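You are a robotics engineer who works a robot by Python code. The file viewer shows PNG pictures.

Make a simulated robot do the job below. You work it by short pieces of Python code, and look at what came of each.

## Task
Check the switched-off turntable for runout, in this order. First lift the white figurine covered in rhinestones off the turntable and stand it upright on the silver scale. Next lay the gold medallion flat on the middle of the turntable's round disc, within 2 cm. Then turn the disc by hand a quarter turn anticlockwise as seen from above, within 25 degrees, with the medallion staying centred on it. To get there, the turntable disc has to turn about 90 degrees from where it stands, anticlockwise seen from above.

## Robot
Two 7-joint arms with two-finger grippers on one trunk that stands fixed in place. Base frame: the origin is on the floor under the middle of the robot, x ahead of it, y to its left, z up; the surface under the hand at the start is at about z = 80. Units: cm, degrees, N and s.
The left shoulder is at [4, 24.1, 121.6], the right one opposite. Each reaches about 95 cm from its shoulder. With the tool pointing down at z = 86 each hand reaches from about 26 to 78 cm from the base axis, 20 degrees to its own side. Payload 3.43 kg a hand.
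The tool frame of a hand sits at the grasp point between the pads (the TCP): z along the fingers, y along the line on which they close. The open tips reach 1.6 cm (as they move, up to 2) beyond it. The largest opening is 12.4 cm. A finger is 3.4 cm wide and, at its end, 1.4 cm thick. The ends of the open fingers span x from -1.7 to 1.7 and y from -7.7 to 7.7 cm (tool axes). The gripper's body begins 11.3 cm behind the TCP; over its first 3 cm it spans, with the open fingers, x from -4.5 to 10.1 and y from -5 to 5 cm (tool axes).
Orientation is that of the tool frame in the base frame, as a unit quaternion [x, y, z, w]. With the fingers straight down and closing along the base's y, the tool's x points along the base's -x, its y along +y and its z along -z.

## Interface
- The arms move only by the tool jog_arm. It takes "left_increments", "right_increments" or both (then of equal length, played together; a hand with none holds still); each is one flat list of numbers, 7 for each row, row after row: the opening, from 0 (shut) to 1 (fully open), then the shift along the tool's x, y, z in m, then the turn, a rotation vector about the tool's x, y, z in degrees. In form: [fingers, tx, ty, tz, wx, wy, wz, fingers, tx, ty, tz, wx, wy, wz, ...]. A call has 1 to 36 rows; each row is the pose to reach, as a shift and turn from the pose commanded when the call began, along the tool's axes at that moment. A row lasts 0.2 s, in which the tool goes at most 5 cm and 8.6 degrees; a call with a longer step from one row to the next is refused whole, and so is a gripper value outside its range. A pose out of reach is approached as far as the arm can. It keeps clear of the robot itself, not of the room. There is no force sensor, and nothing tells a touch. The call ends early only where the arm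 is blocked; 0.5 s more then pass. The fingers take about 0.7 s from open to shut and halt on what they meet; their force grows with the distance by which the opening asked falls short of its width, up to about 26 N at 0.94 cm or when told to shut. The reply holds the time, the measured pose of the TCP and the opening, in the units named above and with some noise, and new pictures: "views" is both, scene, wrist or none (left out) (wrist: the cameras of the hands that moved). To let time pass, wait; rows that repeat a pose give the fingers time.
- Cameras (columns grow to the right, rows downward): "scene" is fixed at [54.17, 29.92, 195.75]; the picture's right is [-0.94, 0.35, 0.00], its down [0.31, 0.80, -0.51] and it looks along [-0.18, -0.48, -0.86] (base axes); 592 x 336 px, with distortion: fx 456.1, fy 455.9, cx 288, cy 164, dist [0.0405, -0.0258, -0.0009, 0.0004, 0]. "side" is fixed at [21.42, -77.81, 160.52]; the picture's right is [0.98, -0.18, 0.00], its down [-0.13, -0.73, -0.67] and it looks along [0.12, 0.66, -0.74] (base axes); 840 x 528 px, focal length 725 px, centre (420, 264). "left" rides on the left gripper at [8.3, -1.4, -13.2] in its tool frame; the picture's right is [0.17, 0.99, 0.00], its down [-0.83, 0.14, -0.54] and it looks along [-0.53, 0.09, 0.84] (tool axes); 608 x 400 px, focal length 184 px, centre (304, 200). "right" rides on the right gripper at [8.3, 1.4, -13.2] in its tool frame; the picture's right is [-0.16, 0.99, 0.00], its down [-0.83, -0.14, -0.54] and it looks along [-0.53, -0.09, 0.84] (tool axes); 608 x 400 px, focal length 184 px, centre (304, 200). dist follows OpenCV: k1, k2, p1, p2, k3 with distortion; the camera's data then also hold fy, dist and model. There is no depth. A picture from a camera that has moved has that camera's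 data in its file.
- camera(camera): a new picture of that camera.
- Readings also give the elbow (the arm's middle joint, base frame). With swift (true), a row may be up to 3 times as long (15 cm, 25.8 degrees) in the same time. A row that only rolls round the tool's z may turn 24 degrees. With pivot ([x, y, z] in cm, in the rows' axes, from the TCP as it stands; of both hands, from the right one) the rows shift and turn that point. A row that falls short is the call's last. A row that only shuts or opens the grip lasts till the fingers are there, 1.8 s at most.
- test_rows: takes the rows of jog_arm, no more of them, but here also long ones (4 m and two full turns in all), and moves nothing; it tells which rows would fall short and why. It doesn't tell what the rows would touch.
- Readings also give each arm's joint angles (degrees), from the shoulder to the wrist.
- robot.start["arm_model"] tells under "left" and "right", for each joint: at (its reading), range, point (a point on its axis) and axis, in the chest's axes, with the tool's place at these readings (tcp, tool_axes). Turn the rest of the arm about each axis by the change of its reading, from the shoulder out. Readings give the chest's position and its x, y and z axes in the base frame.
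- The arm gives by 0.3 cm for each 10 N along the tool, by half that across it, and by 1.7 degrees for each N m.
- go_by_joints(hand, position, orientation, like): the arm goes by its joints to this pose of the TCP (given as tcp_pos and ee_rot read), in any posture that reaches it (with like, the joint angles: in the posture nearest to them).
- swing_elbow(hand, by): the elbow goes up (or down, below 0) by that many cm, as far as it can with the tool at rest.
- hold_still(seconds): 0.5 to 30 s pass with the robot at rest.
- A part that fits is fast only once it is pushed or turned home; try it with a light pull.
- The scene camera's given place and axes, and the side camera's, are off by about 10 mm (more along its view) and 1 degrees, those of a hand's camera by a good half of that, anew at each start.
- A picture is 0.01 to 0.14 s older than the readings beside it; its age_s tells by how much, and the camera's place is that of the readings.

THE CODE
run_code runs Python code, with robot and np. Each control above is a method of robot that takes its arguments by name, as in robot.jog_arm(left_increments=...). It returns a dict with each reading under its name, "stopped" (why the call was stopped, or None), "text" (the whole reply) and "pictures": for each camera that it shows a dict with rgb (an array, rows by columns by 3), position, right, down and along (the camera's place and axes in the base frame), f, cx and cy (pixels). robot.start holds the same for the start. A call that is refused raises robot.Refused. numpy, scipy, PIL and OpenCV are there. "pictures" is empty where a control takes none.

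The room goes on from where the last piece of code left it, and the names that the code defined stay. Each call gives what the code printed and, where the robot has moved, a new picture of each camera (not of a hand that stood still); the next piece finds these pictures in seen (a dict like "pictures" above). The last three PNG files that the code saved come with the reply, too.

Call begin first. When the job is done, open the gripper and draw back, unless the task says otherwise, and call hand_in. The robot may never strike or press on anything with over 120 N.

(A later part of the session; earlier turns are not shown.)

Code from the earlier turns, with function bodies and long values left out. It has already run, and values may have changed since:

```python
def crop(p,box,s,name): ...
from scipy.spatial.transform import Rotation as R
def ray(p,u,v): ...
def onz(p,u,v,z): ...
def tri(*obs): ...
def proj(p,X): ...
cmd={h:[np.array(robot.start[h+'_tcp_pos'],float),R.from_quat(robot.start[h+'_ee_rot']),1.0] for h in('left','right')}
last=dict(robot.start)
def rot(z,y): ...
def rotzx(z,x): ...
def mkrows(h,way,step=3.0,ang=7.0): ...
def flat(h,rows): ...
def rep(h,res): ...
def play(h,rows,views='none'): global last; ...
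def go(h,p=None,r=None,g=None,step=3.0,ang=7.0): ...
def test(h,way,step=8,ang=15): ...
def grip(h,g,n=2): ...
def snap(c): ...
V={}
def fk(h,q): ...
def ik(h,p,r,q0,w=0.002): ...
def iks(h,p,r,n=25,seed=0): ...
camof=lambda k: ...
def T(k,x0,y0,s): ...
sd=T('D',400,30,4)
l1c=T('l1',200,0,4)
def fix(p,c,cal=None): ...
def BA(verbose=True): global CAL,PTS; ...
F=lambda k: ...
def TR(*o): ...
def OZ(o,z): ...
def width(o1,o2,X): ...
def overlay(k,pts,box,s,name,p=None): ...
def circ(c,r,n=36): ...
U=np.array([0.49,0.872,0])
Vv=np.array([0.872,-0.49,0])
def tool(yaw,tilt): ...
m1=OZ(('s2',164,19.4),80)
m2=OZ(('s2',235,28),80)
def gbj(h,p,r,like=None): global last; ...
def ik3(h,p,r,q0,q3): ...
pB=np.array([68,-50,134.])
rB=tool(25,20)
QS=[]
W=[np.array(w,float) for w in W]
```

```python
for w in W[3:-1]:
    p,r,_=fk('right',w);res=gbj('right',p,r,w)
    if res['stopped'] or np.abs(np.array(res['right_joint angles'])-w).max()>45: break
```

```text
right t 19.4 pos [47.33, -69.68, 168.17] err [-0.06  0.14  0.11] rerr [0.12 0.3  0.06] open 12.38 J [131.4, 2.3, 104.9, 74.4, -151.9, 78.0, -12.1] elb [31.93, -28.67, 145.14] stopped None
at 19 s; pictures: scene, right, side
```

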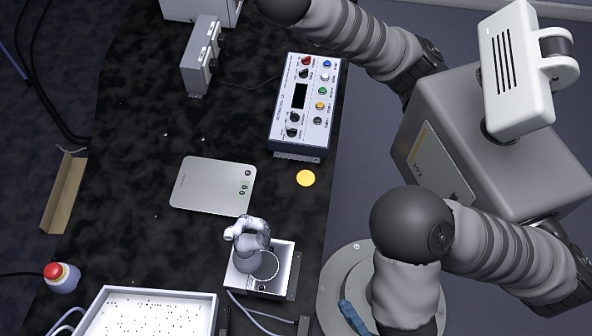

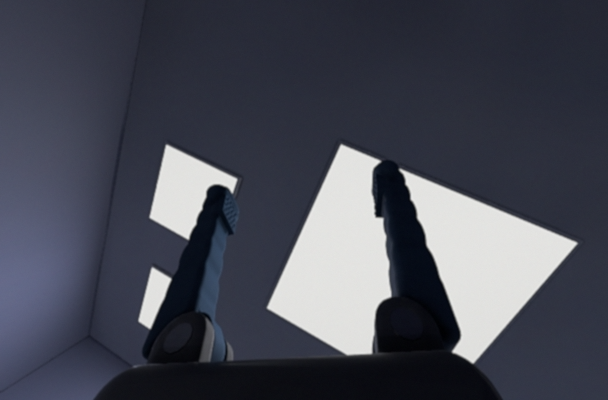

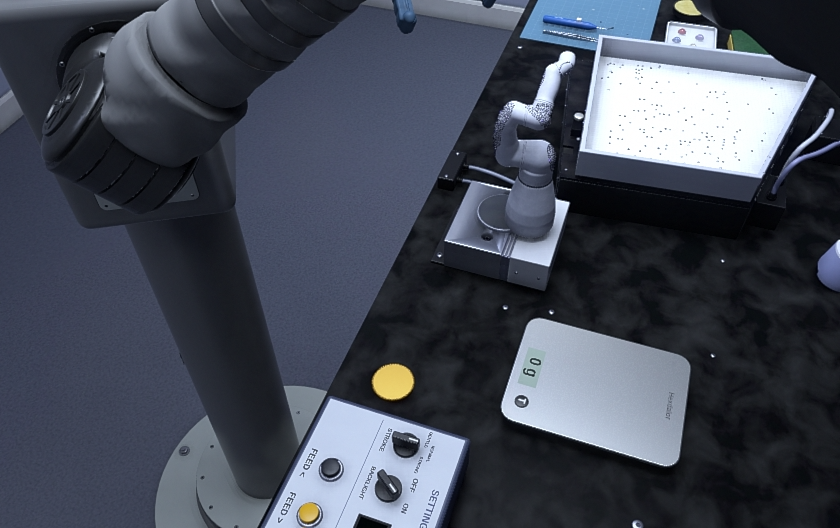

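```python
res=robot.swing_elbow(hand='right',by=-30);last=res;rep('right',res);print(res['text'])
```

```text
right t 21.9 pos [47.38, -69.71, 168.15] err [-0.01  0.11  0.09] rerr [0.12 0.03 0.1 ] open 12.38 J [83.7, 21.8, 32.3, 74.1, -49.6, 12.6, 3.7] elb [37.19, -39.26, 120.49] stopped None
time: 21.9
left_tcp_pos: [41.94, 17.89, 107.92]
left_ee_rot: [0.713, -0.495, 0.407, 0.285]
left_opening: 12.39
left_joint angles: [133.9, -17.7, 138.8, 133.4, -46.7, -122.9, 56.9]
left_elbow: [31.25, 14.97, 144.6]
right_tcp_pos: [47.38, -69.71, 168.15]
right_ee_rot: [0.172, 0.146, -0.482, 0.846]
right_opening: 12.38
right_joint angles: [83.7, 21.8, 32.3, 74.1, -49.6, 12.6, 3.7]
right_elbow: [37.19, -39.26, 120.49]
right hand out of reach, approached as far as the arm can: row 1
chest position: [0.04, -0.17, 121.5]
chest axes: [[1.0, 0.0, 0.0], [0.0, 1.0, 0.0], [0.0, 0.0, 1.0]]
at 22 s; pictures: scene, side
```

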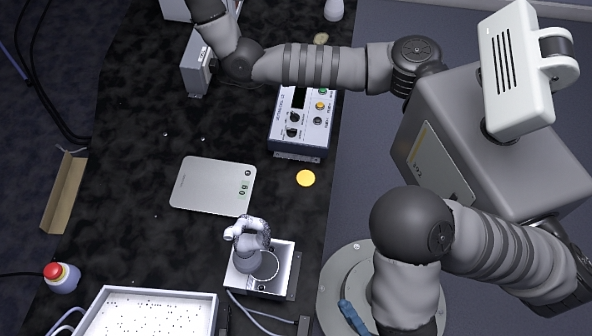

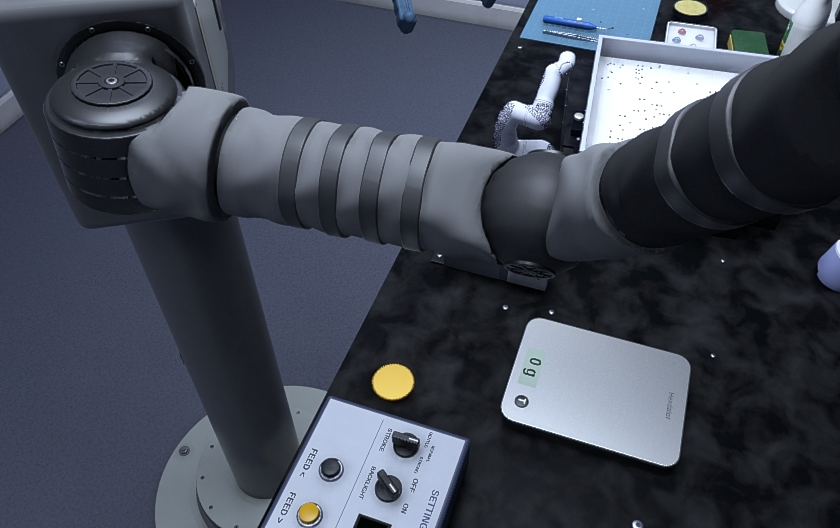

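```python
for w in W[4:-1]:
    p,r,_=fk('right',w);res=gbj('right',p,r,w)
    if res['stopped'] or np.abs(np.array(res['right_joint angles'])-w).max()>45: break
```

```text
right t 23.8 pos [64.22, -36.91, 154.12] err [ 0.09 -0.06 -0.01] rerr [ 0.3  -0.06 -0.01] open 12.38 J [67.8, 45.1, -10.1, 80.0, -64.1, 44.7, -20.4] elb [29.5, -50.07, 114.55] stopped None
right t 25.7 pos [64.44, -33.25, 122.53] err [-0.06  0.06 -0.08] rerr [ 0.34 -0.01 -0.21] open 12.38 J [66.5, 68.9, -47.8, 88.3, -62.6, 58.4, -45.6] elb [18.85, -57.53, 117.45] stopped None
at 26 s; pictures: scene, right, side
```

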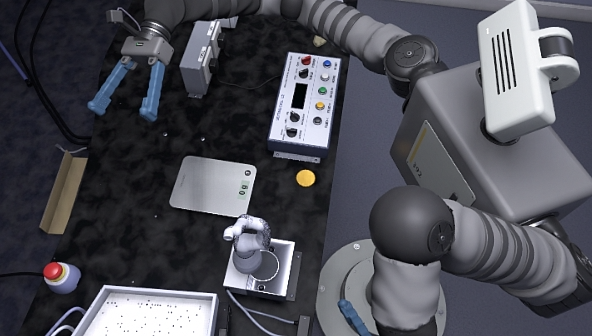

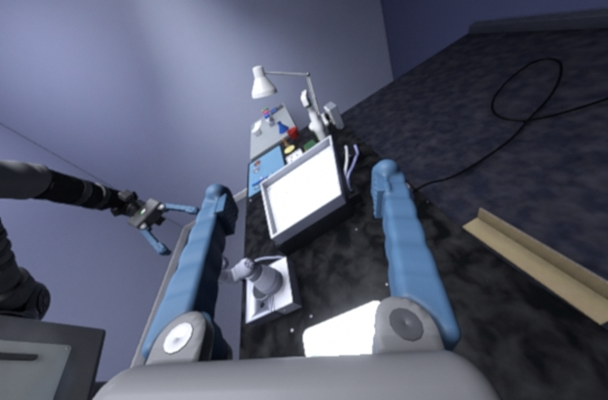

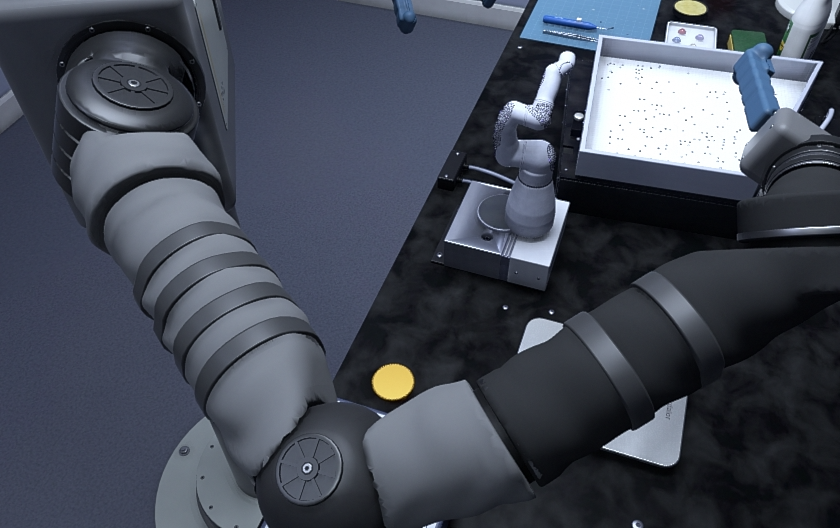

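```python
rG=tool(62,22);zG=rG.apply([0,0,1])
FG=np.array([49.1,-7.2,94.3])
pre=FG-13*zG
t=test('right',[([48,-26,108],rG,None),(pre,rG,None),(FG,None,None),(FG+[0,0,4],None,None),([53,-33,98],tool(35,22),None),([53,-33,89.6],None,None),(np.array([53,-33,89.6])-9*tool(35,22).apply([0,0,1]),None,None)])
if 'every row' in t['text']:
    go('right',[48,-26,108],rG);go('right',pre,rG)
```

```text
16 every row is in reach
right t 27.9 pos [48.15, -25.84, 107.93] err [ 0.15  0.16 -0.07] rerr [ 0.07 -0.   -0.12] open 12.38 J [41.0, 88.5, -47.9, 120.5, -47.1, 39.0, -74.8] elb [7.67, -60.71, 120.68] stopped None
right t 29.5 pos [43.55, -17.85, 98.94] err [ 0.11 -0.01 -0.23] rerr [ 0.13 -0.04  0.06] open 12.38 J [34.1, 83.0, -57.3, 131.1, -60.8, 18.0, -62.2] elb [9.32, -60.32, 116.65] stopped None
at 29 s; pictures: scene, right, side
```

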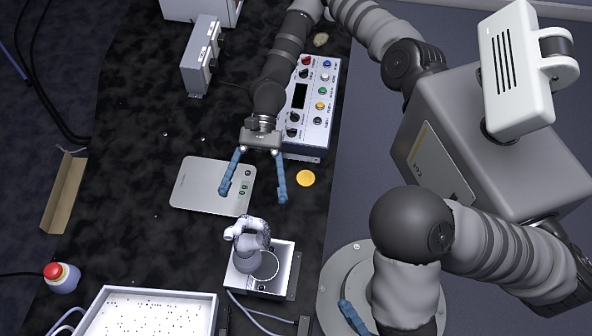

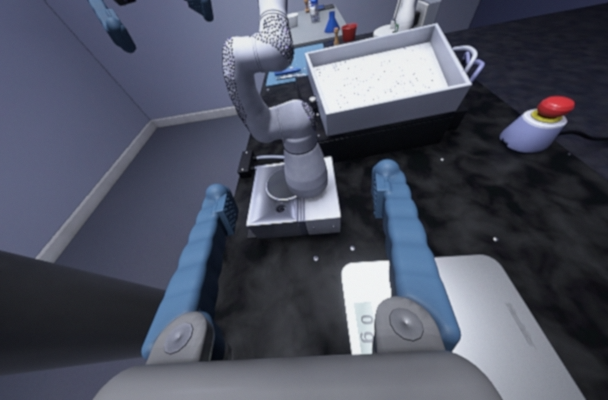

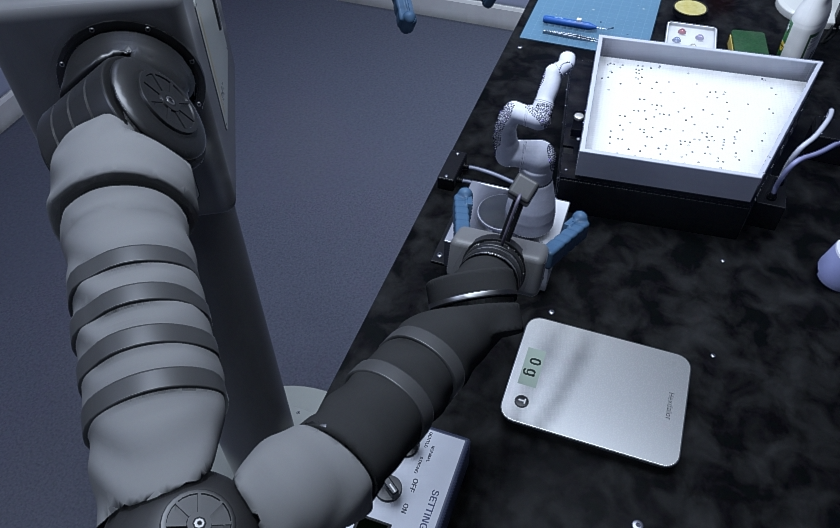

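```python
V['r4']=seen['right']
grip('right',0.39,3);V['r5']=snap('right');V['s5']=snap('scene');V['l5']=snap('left')
grip('right',0.0,3);V['r6']=snap('right')
crop(V['r5'],(200,60,400,380),3,'a.png');crop(V['r6'],(200,60,400,380),3,'b.png');crop(V['s5'],(200,110,320,310),5,'c.png')
```

```text
right t 30.8 pos [43.54, -17.84, 98.97] err [ 0.1  0.  -0.2] rerr [ 0.13 -0.04  0.06] open 4.83 J [34.2, 83.0, -57.3, 131.1, -61.0, 18.1, -62.0] elb [9.32, -60.32, 116.65] stopped None
right t 32.2 pos [43.54, -17.84, 98.97] err [ 0.1  0.  -0.2] rerr [ 0.13 -0.04  0.06] open 0.0 J [34.2, 83.0, -57.3, 131.1, -61.0, 18.1, -62.0] elb [9.32, -60.32, 116.65] stopped None
at 32 s; pictures: scene, right, side, a.png, b.png, c.png
```

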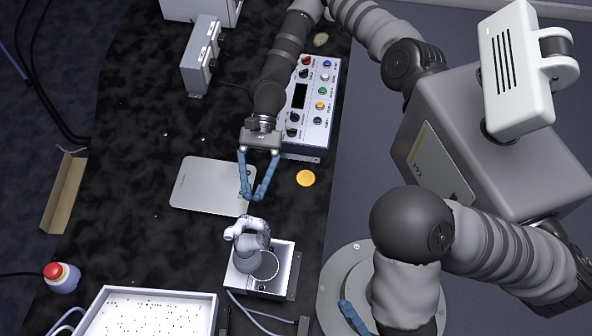

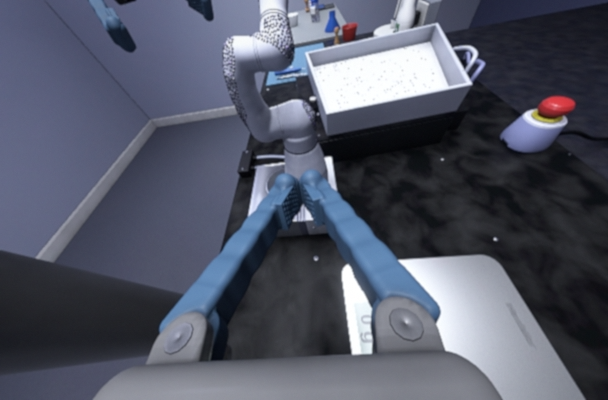

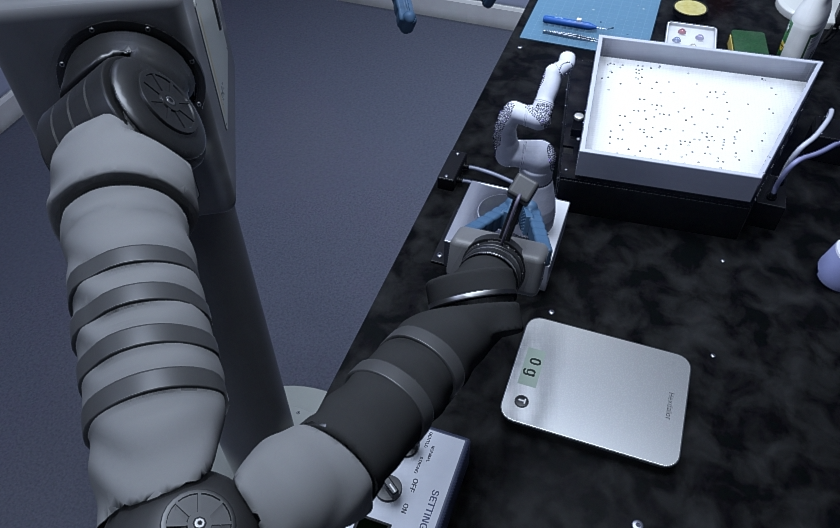

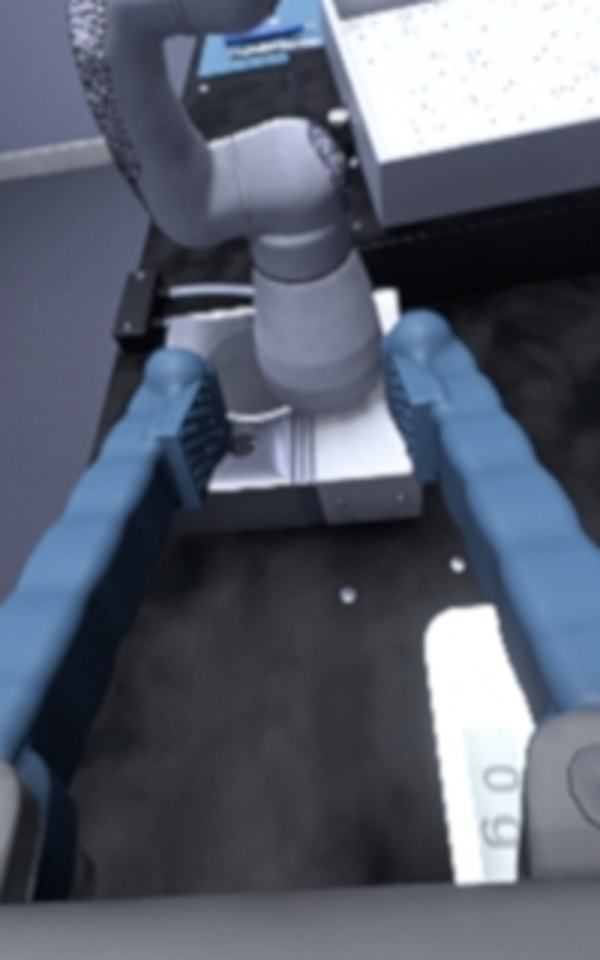

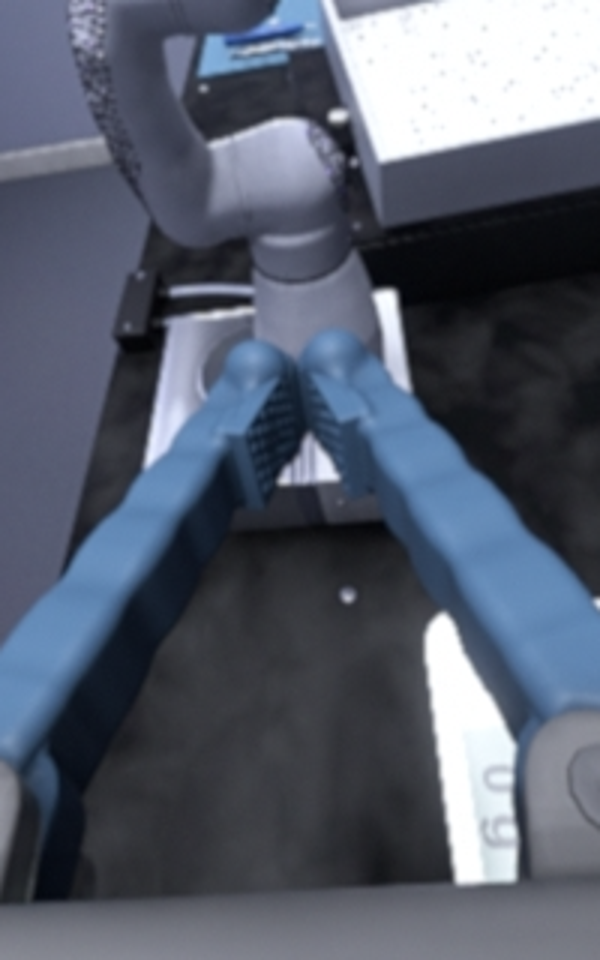

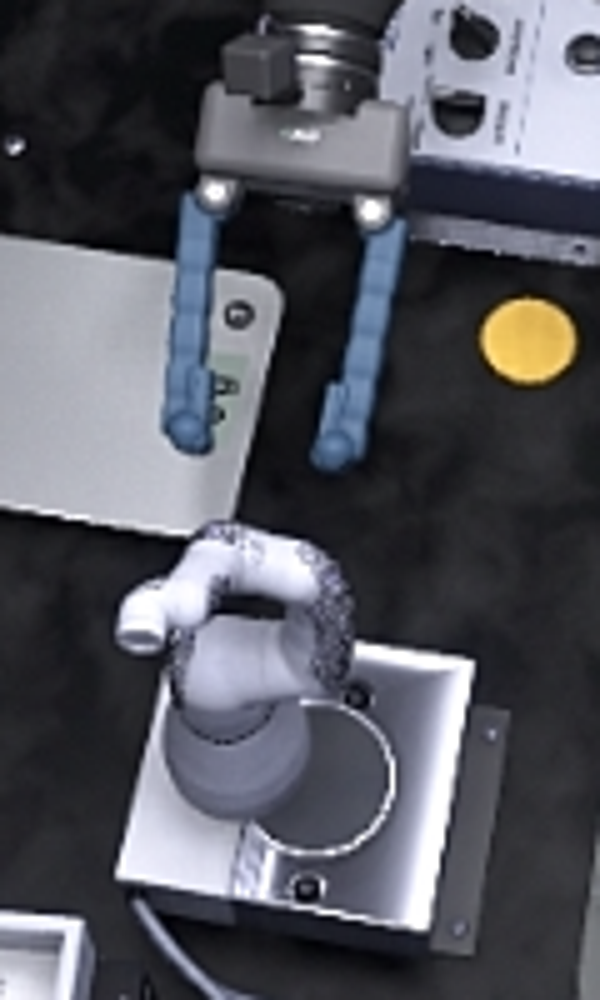

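```python
r5c=T('r5',200,60,3)
O=np.array([49.1,-7.2,0])
def atu0(o,u0=0):
    a,d=ray(F(o[0]),o[1],o[2]);t=(u0-(a-O)@U)/(d@U);X=a+t*d
    return 'v %.2f z %.2f slope %.1f'%((X-O)@Vv,X[2],np.degrees(np.arctan2(-d[2],d@U)))
for n,o in dict(outer=r5c(200,247),inner=r5c(240,237),outer2=r5c(165,230),top=r5c(240,137),ringL=r5c(254,262),ringR=r5c(353,246),ringF=r5c(303,281),bottomF=r5c(322,411),bellyL=r5c(255,340),bellyR=r5c(384,350)).items():print(n,atu0(o))
for n,o in dict(outer=sd(430,548),inner=sd(470,548),top=sd(490,440),bottomF=sd(525,832)).items():print('D',n,atu0(o))
for n,o in dict(outer=l1c(540,500),inner=l1c(495,478)).items():print('l1',n,atu0(o))
grip('right',0.8,3)
```

```text
outer v -4.89 z 96.33 slope 35.6
inner v -2.95 z 96.56 slope 35.2
outer2 v -6.15 z 97.45 slope 33.6
top v -1.84 z 100.99 slope 26.5
ringL v -2.64 z 95.10 slope 37.7
ringR v 2.08 z 95.26 slope 37.5
ringF v -0.52 z 93.59 slope 40.2
bottomF v -0.95 z 82.72 slope 53.5
bellyL v -3.77 z 89.93 slope 45.4
bellyR v 3.26 z 87.90 slope 48.0
D outer v -3.97 z 96.07 slope 40.6
D inner v -2.59 z 96.45 slope 40.5
D top v -2.36 z 101.14 slope 38.4
D bottomF v 0.71 z 83.60 slope 45.6
l1 outer v -5.01 z 98.10 slope 135.6
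l1 inner v -1.98 z 97.02 slope 134.3
right t 33.8 pos [43.54, -17.84, 98.97] err [ 0.1  0.  -0.2] rerr [ 0.13 -0.04  0.06] open 9.88 J [34.2, 83.0, -57.3, 131.1, -61.0, 18.1, -62.0] elb [9.32, -60.32, 116.65] stopped None
at 34 s; pictures: scene, right, side
```

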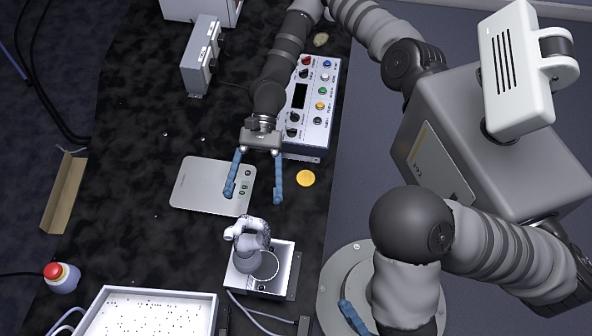

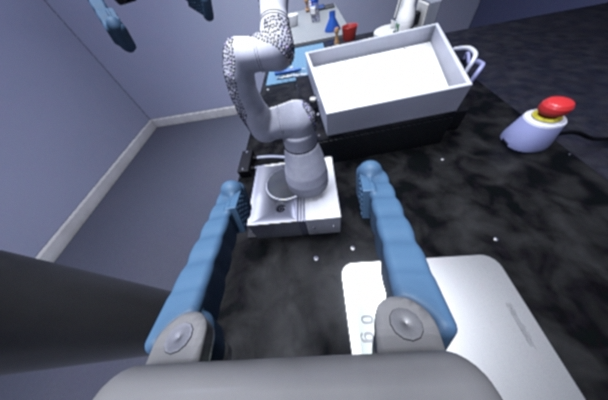

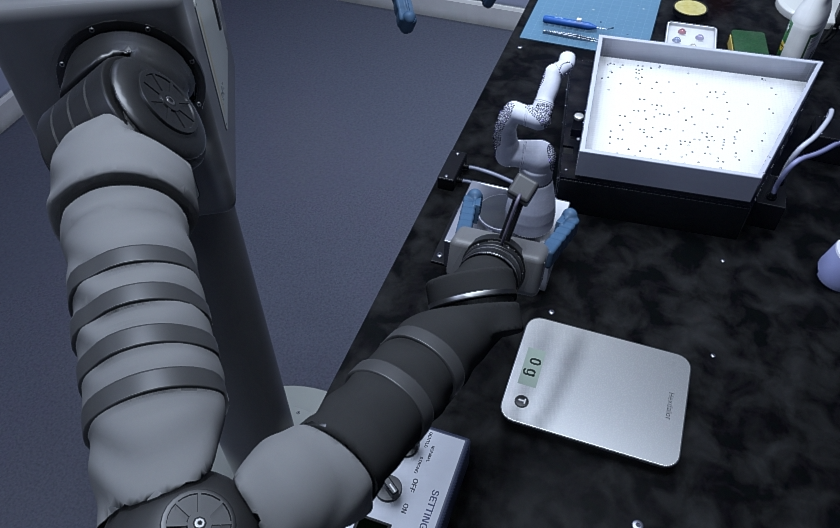

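```python
pt=np.array(last['right_tcp_pos']);rt=R.from_quat(last['right_ee_rot'])
pp=[pt+rt.apply([x,0,z]) for x in np.linspace(-1.7,1.7,6) for z in(0,1.2)]
overlay('r6',pp,(260,150,340,240),10,'a.png')
pp=[pt+rt.apply([x,y,z]) for x in (-1.7,0,1.7) for z in(0,1.6) for y in(-2.4,2.4)]
overlay('s5',pp,(210,170,300,220),10,'b.png')
FG=np.array([49.1,-7.2,94.1])-0.15*Vv
go('right',FG-6*zG,rG,step=2)
V['r7']=snap('right');V['l7']=snap('left')
pp=[FG+rG.apply([x,y,z]) for x in (-1.7,1.7) for z in np.linspace(-4,1.6,8) for y in(-5,5)]+[FG]
overlay('r7',pp,(200,60,400,260),5,'c.png')
```

```text
right t 35.1 pos [46.38, -11.97, 96.37] err [0.02 0.07 0.02] rerr [ 0.13 -0.04  0.06] open 9.88 J [47.1, 70.9, -71.6, 127.8, -96.5, 15.6, -27.3] elb [15.39, -57.93, 112.29] stopped None
at 35 s; pictures: scene, right, side, a.png, b.png, c.png
```

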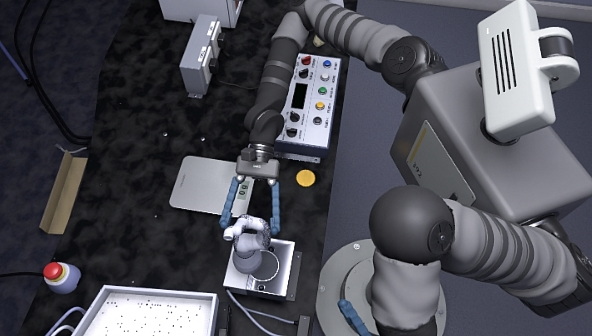

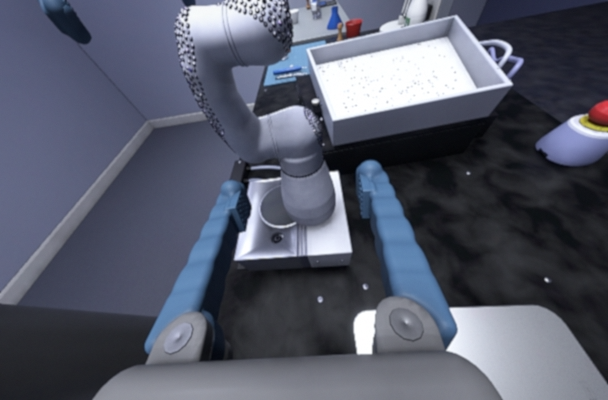

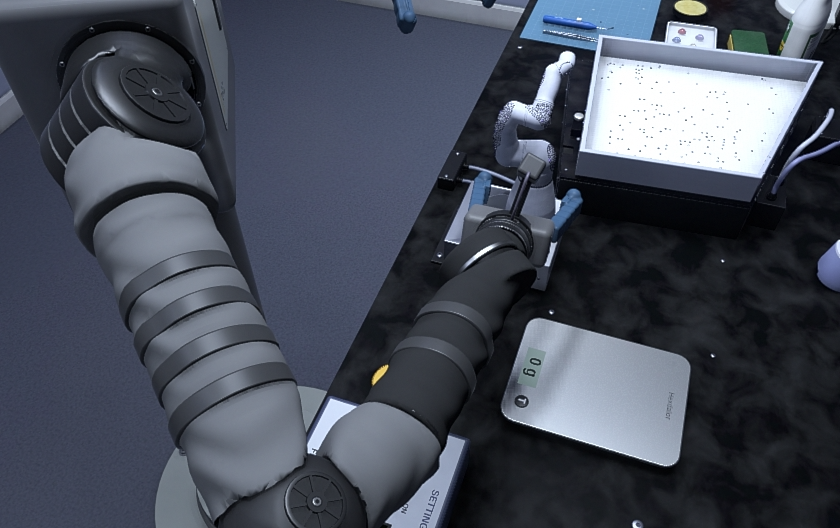

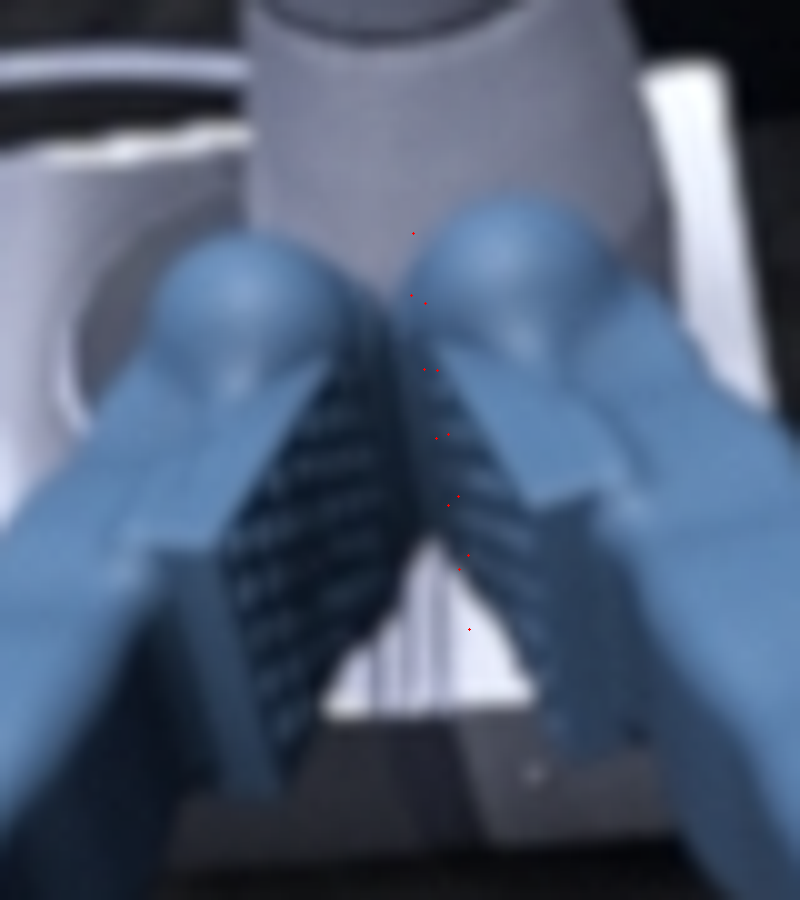

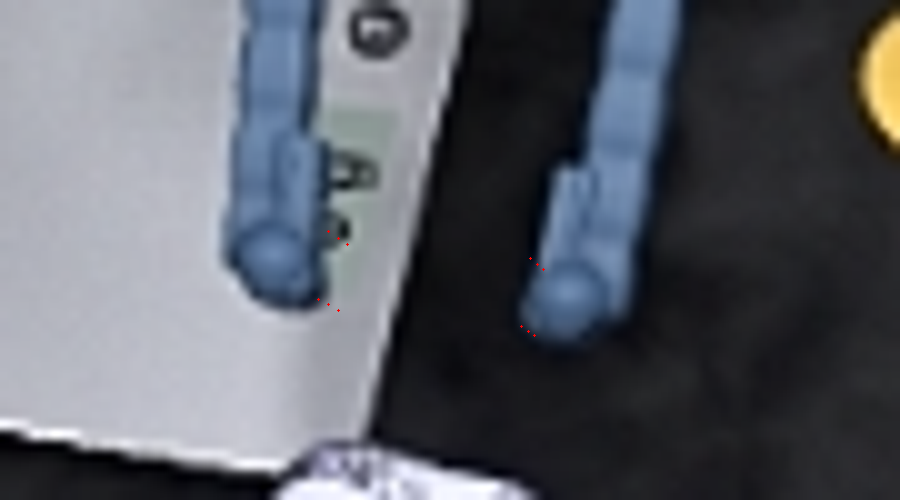

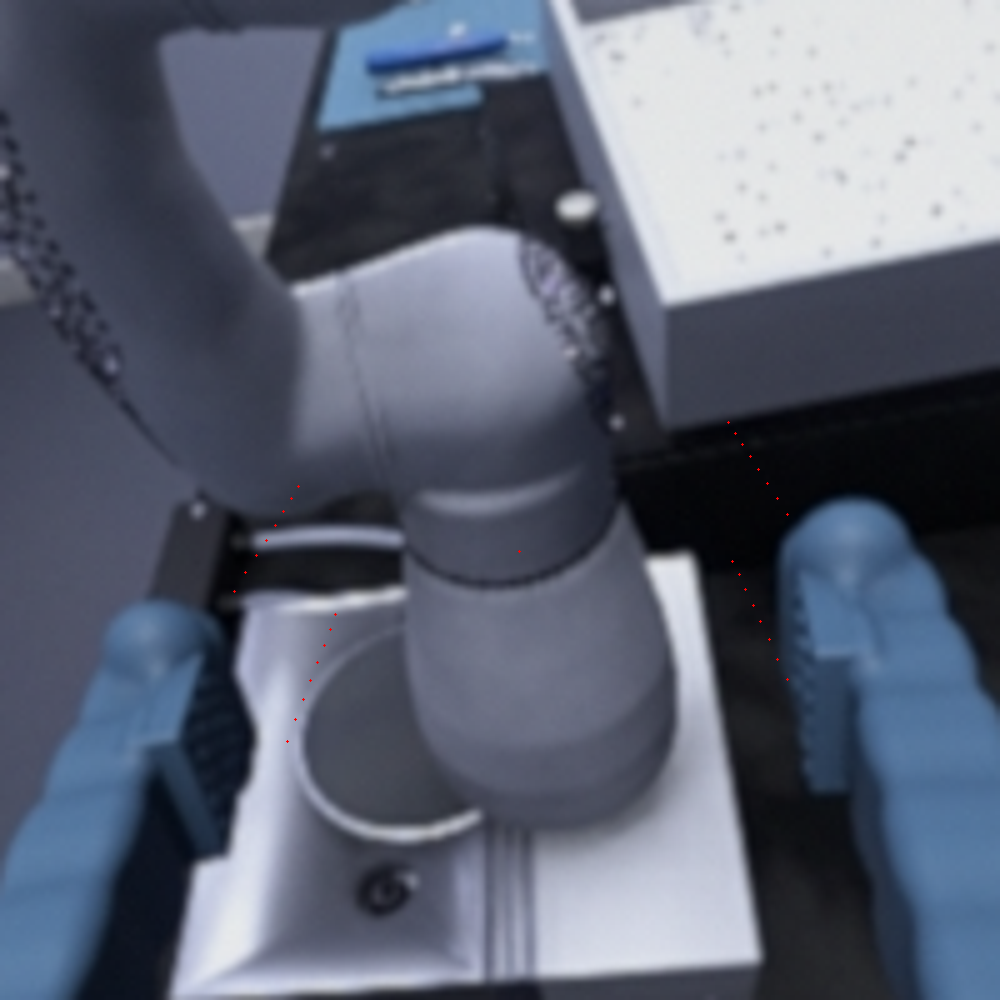

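```python
FG=np.array([49.1,-7.2,94.0])+0.3*U
go('right',FG-2.5*zG,rG,step=1.2)
V['r8']=snap('right')
go('right',FG,rG,step=0.8)
V['r9']=snap('right');V['l9']=snap('left')
crop(V['r9'],(180,60,420,300),4,'a.png');crop(V['l9'],(260,40,390,200),6,'b.png')
```

```text
right t 36.4 pos [48.2, -8.95, 95.02] err [0.04 0.04 0.08] rerr [ 0.13 -0.04  0.06] open 9.88 J [46.0, 64.0, -70.5, 124.7, -110.4, 18.1, -16.3] elb [18.28, -55.84, 109.51] stopped None
right t 37.7 pos [49.21, -6.97, 93.86] err [-0.04 -0.03 -0.14] rerr [ 0.13 -0.04  0.06] open 9.88 J [44.6, 59.4, -69.2, 122.2, -116.9, 20.2, -12.5] elb [19.55, -53.97, 107.35] stopped None
at 38 s; pictures: scene, right, side, a.png, b.png
```

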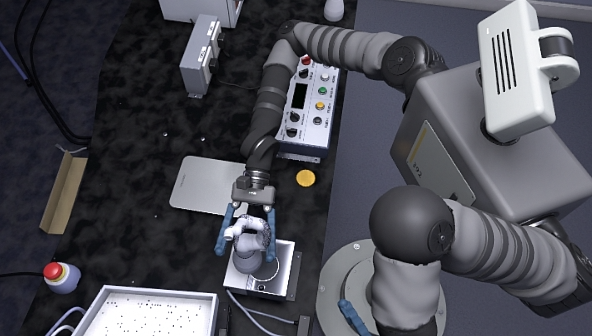

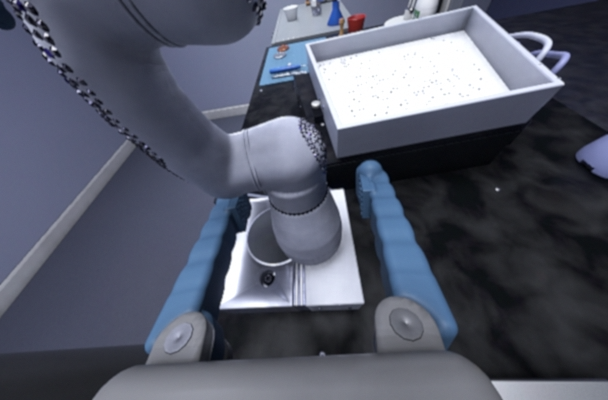

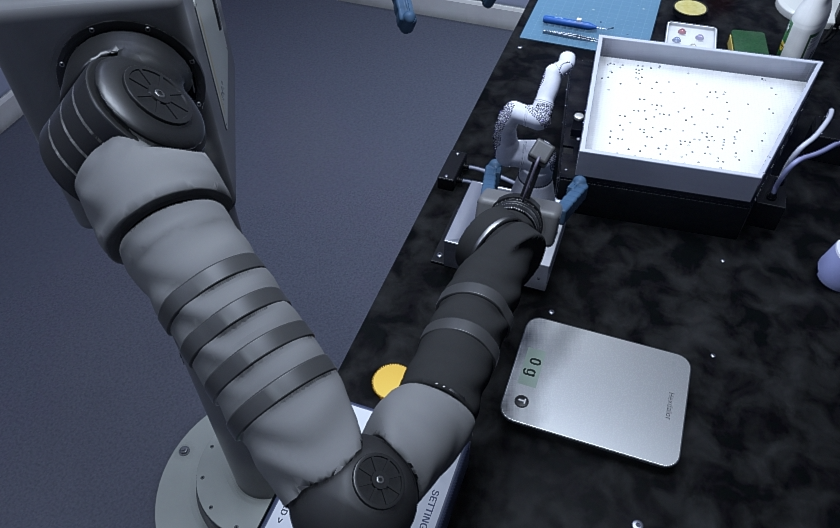

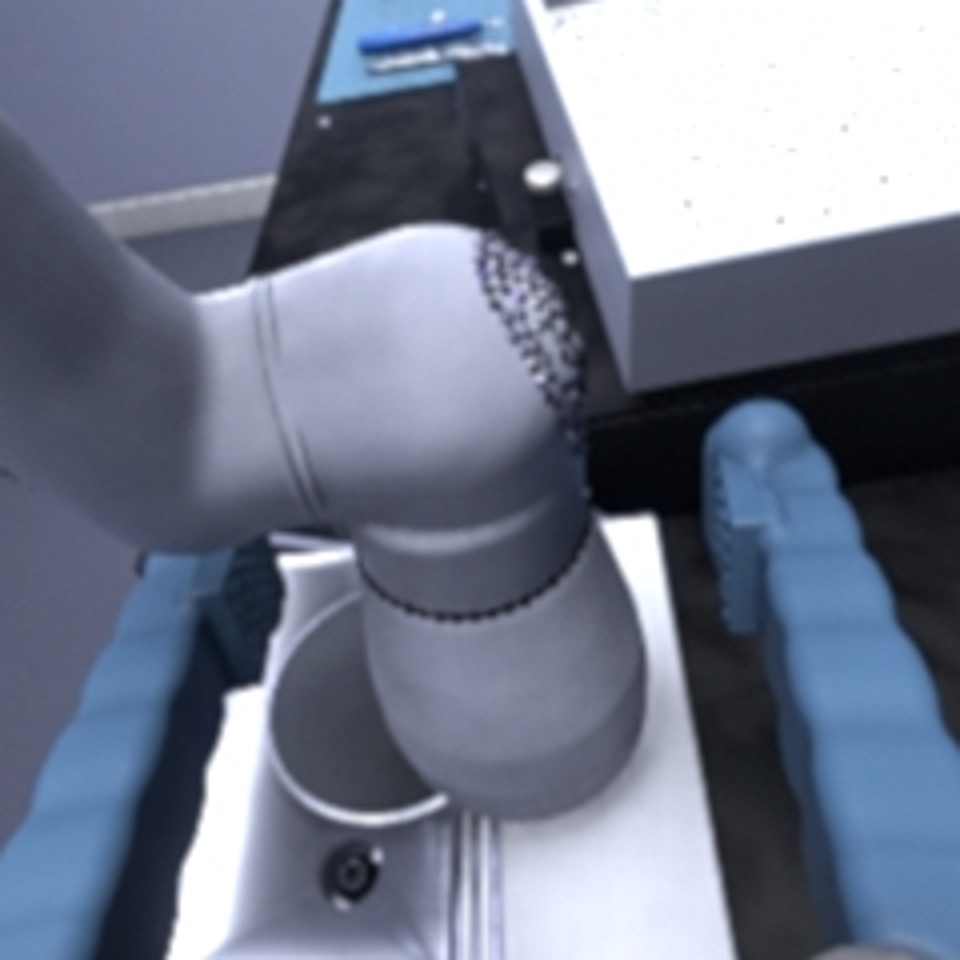

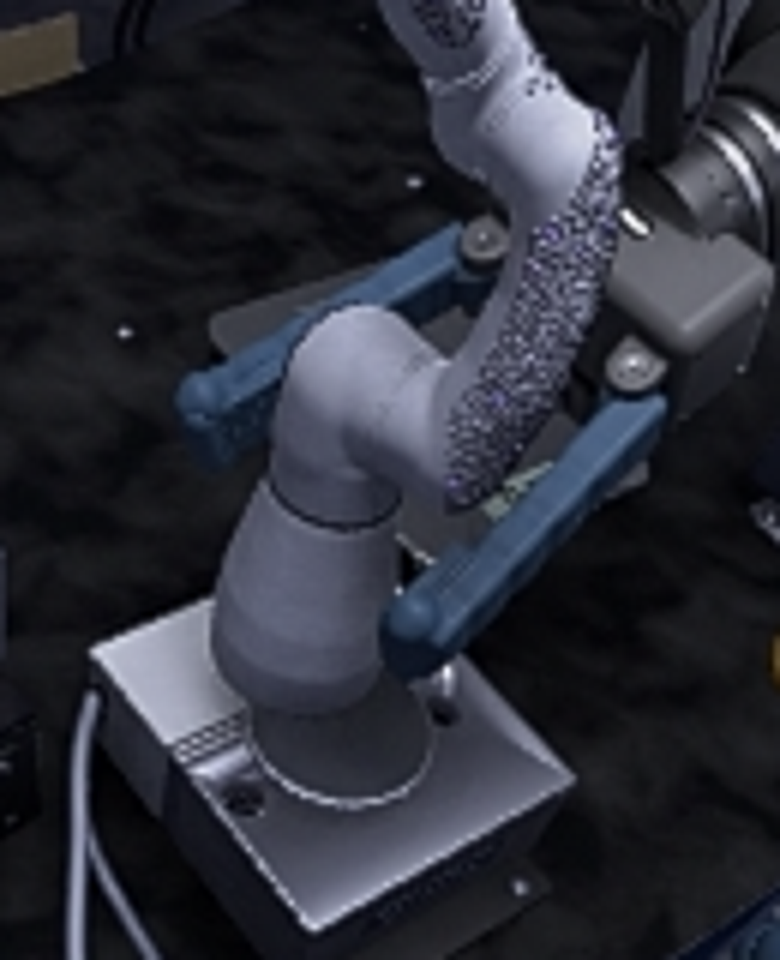

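```python
FG=FG+[0,0,0.25]
go('right',FG)
p_,r_=cmd['right'][:2]
play('right',[(p_,r_,g) for g in(0.7,0.6,0.54,0.50,0.47,0.44,0.41,0.38,0.35,0.32,0.3,0.3,0.3)])
V['r10']=snap('right');V['l10']=snap('left')
crop(V['r10'],(180,60,420,300),4,'a.png');crop(V['l10'],(260,40,390,200),6,'b.png')
```

```text
right t 38.4 pos [49.32, -6.92, 94.24] err [ 0.07  0.02 -0.01] rerr [ 0.13 -0.04  0.06] open 9.88 J [44.7, 59.5, -68.9, 122.5, -117.2, 20.6, -12.2] elb [19.55, -53.97, 107.35] stopped None
right t 41.5 pos [49.31, -6.92, 94.24] err [ 0.06  0.02 -0.01] rerr [ 0.13 -0.04  0.06] open 5.48 J [44.7, 59.5, -68.9, 122.5, -117.2, 20.6, -12.2] elb [19.55, -53.97, 107.35] stopped None
at 42 s; pictures: scene, right, side, a.png, b.png
```

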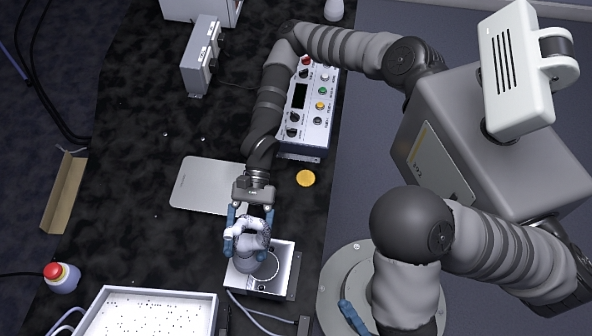

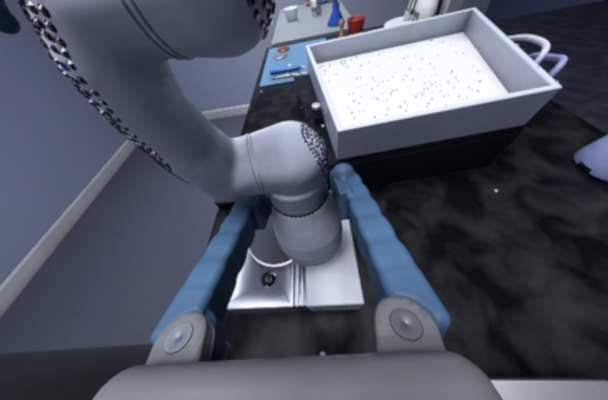

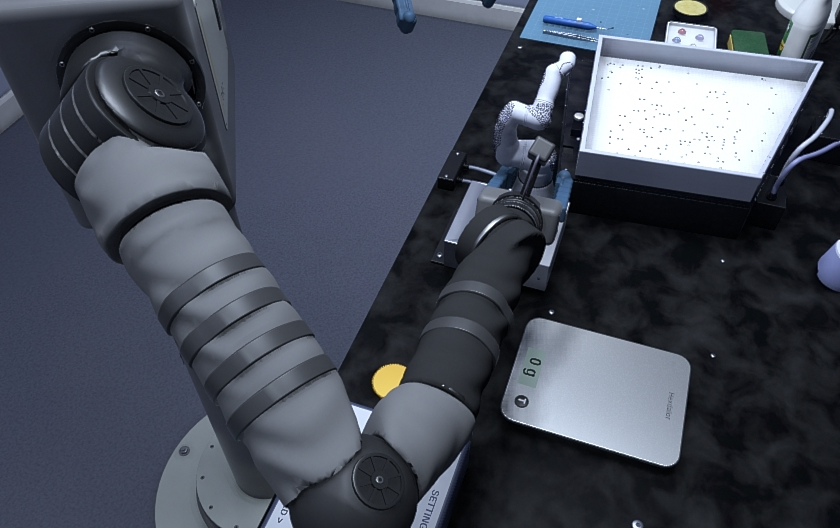

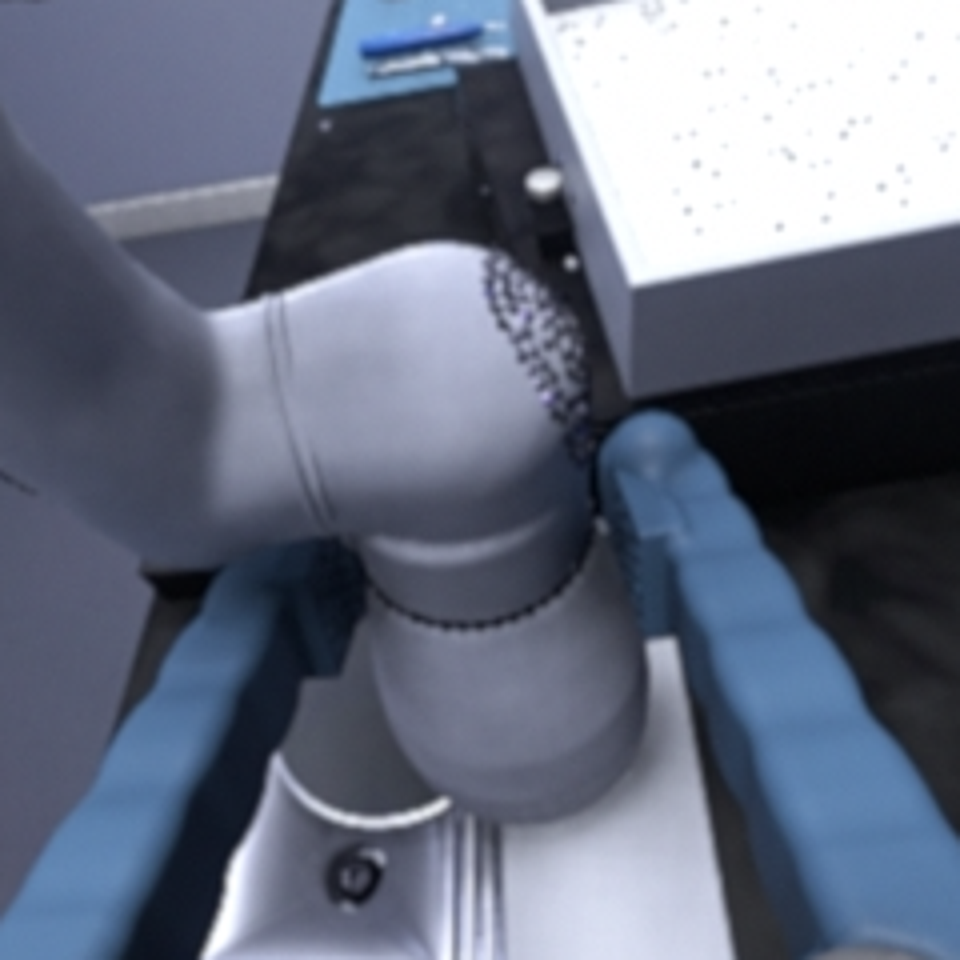

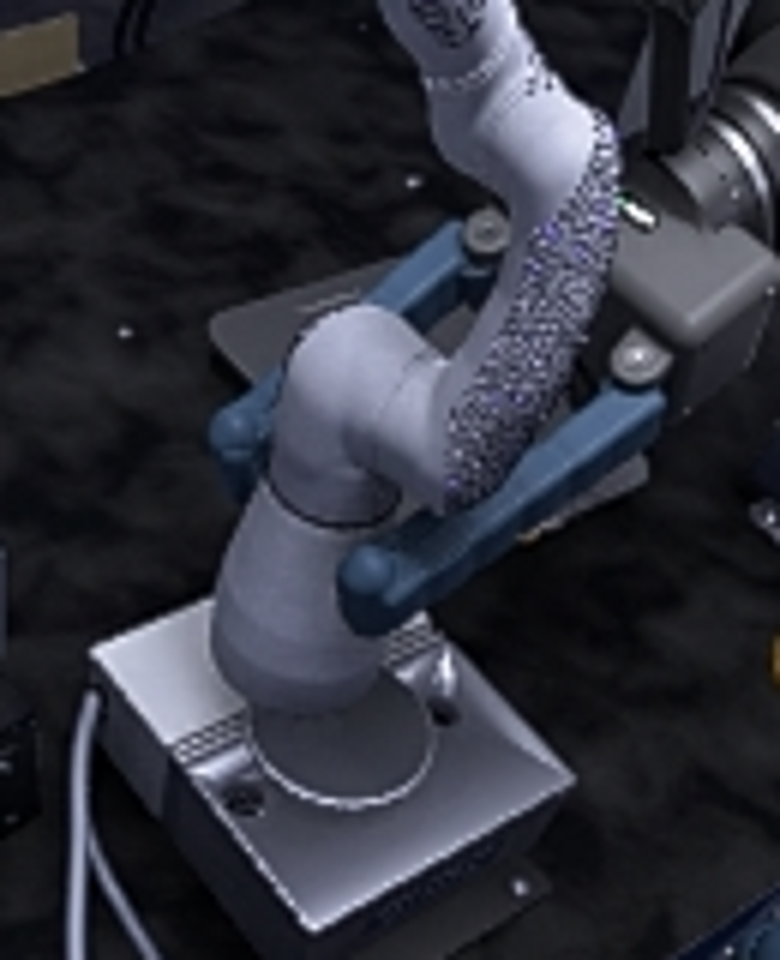

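```python
go('right',FG+[0,0,1.0],step=0.34)
V['r11']=snap('right')
go('right',FG+[0,0,3.0],step=0.6)
V['r12']=snap('right');V['l12']=snap('left')
crop(V['r12'],(180,60,420,300),4,'a.png');crop(V['l12'],(260,40,390,200),6,'b.png')
```

```text
right t 42.7 pos [49.33, -6.91, 95.11] err [ 0.08  0.03 -0.14] rerr [ 0.22 -0.18  0.08] open 5.31 J [45.1, 59.8, -68.1, 123.4, -117.5, 21.6, -11.5] elb [19.78, -53.96, 107.63] stopped None
right t 43.8 pos [49.27, -6.98, 97.12] err [ 0.02 -0.04 -0.13] rerr [ 0.1  -0.17 -0.02] open 5.31 J [47.6, 60.6, -67.9, 125.0, -117.8, 23.4, -9.5] elb [19.68, -54.61, 108.66] stopped None
at 44 s; pictures: scene, right, side, a.png, b.png
```

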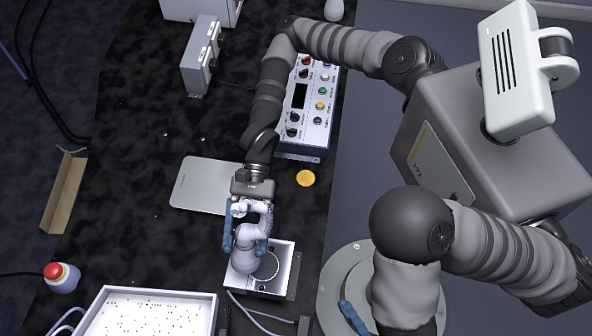

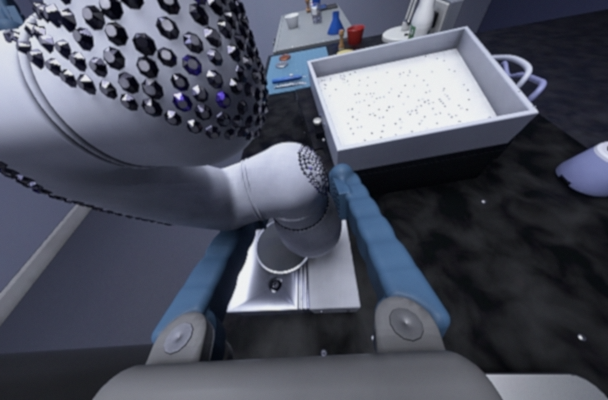

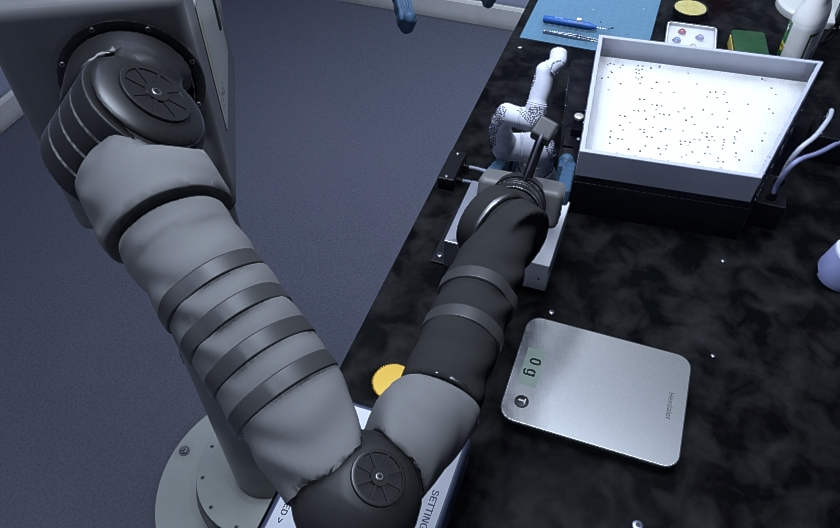

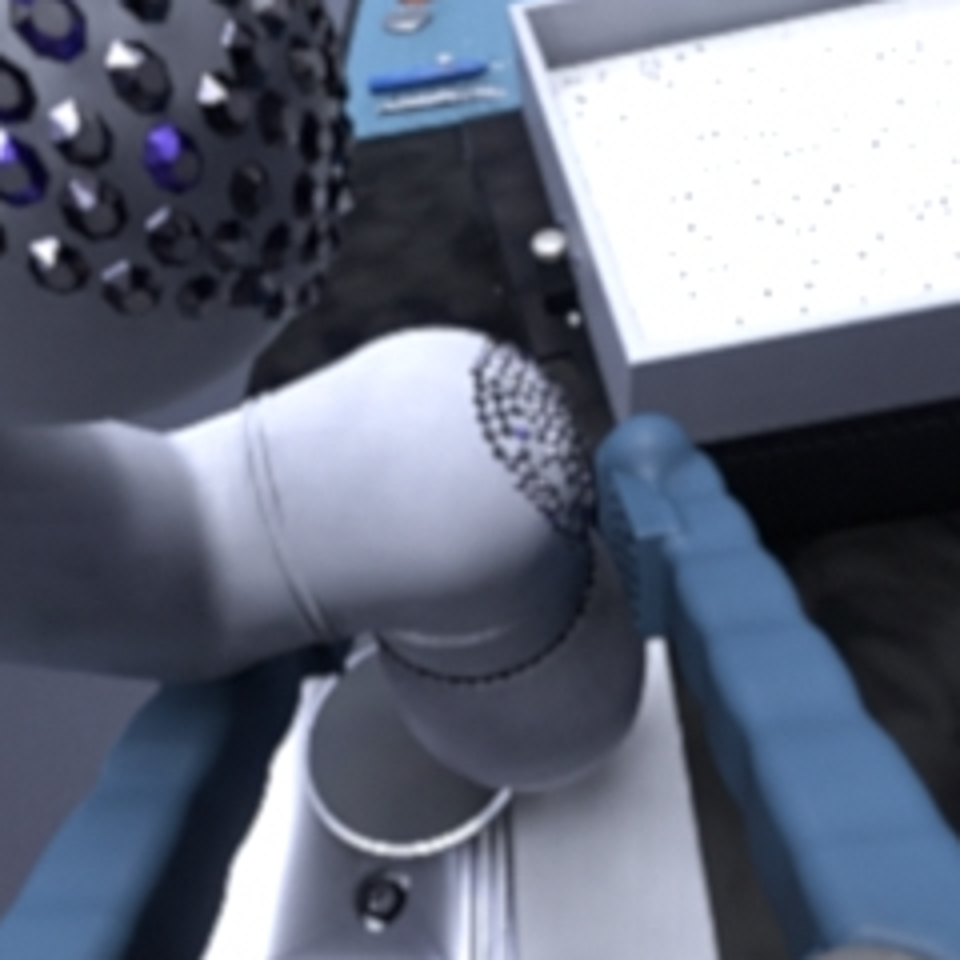

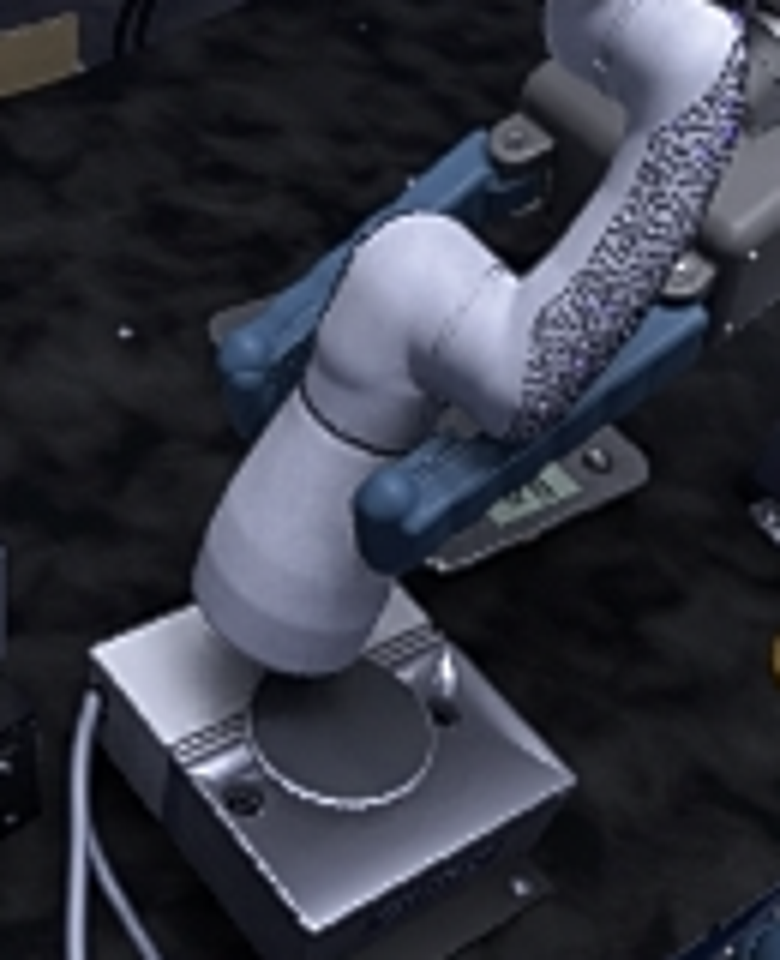

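```python
V['s12']=seen['scene'];V['d12']=seen['side']
res=robot.hold_still(seconds=1.0);rep('right',res)
V['r13']=snap('right');V['l13']=snap('left')
crop(V['s12'],(200,160,310,300),7,'a.png');crop(V['d12'],(460,30,600,220),5,'b.png');crop(V['l13'],(260,0,410,190),5,'c.png')
print(np.abs(V['r13']['rgb'].astype(float)-V['r12']['rgb']).mean())
```

```text
right t 44.8 pos [49.29, -6.98, 97.13] err [ 0.04 -0.04 -0.12] rerr [ 0.1  -0.17 -0.02] open 5.31 J [47.6, 60.6, -67.9, 125.0, -117.7, 23.3, -9.5] elb [19.68, -54.61, 108.66] stopped None
6.774953399122807
at 45 s; pictures: scene, side, a.png, b.png, c.png
```

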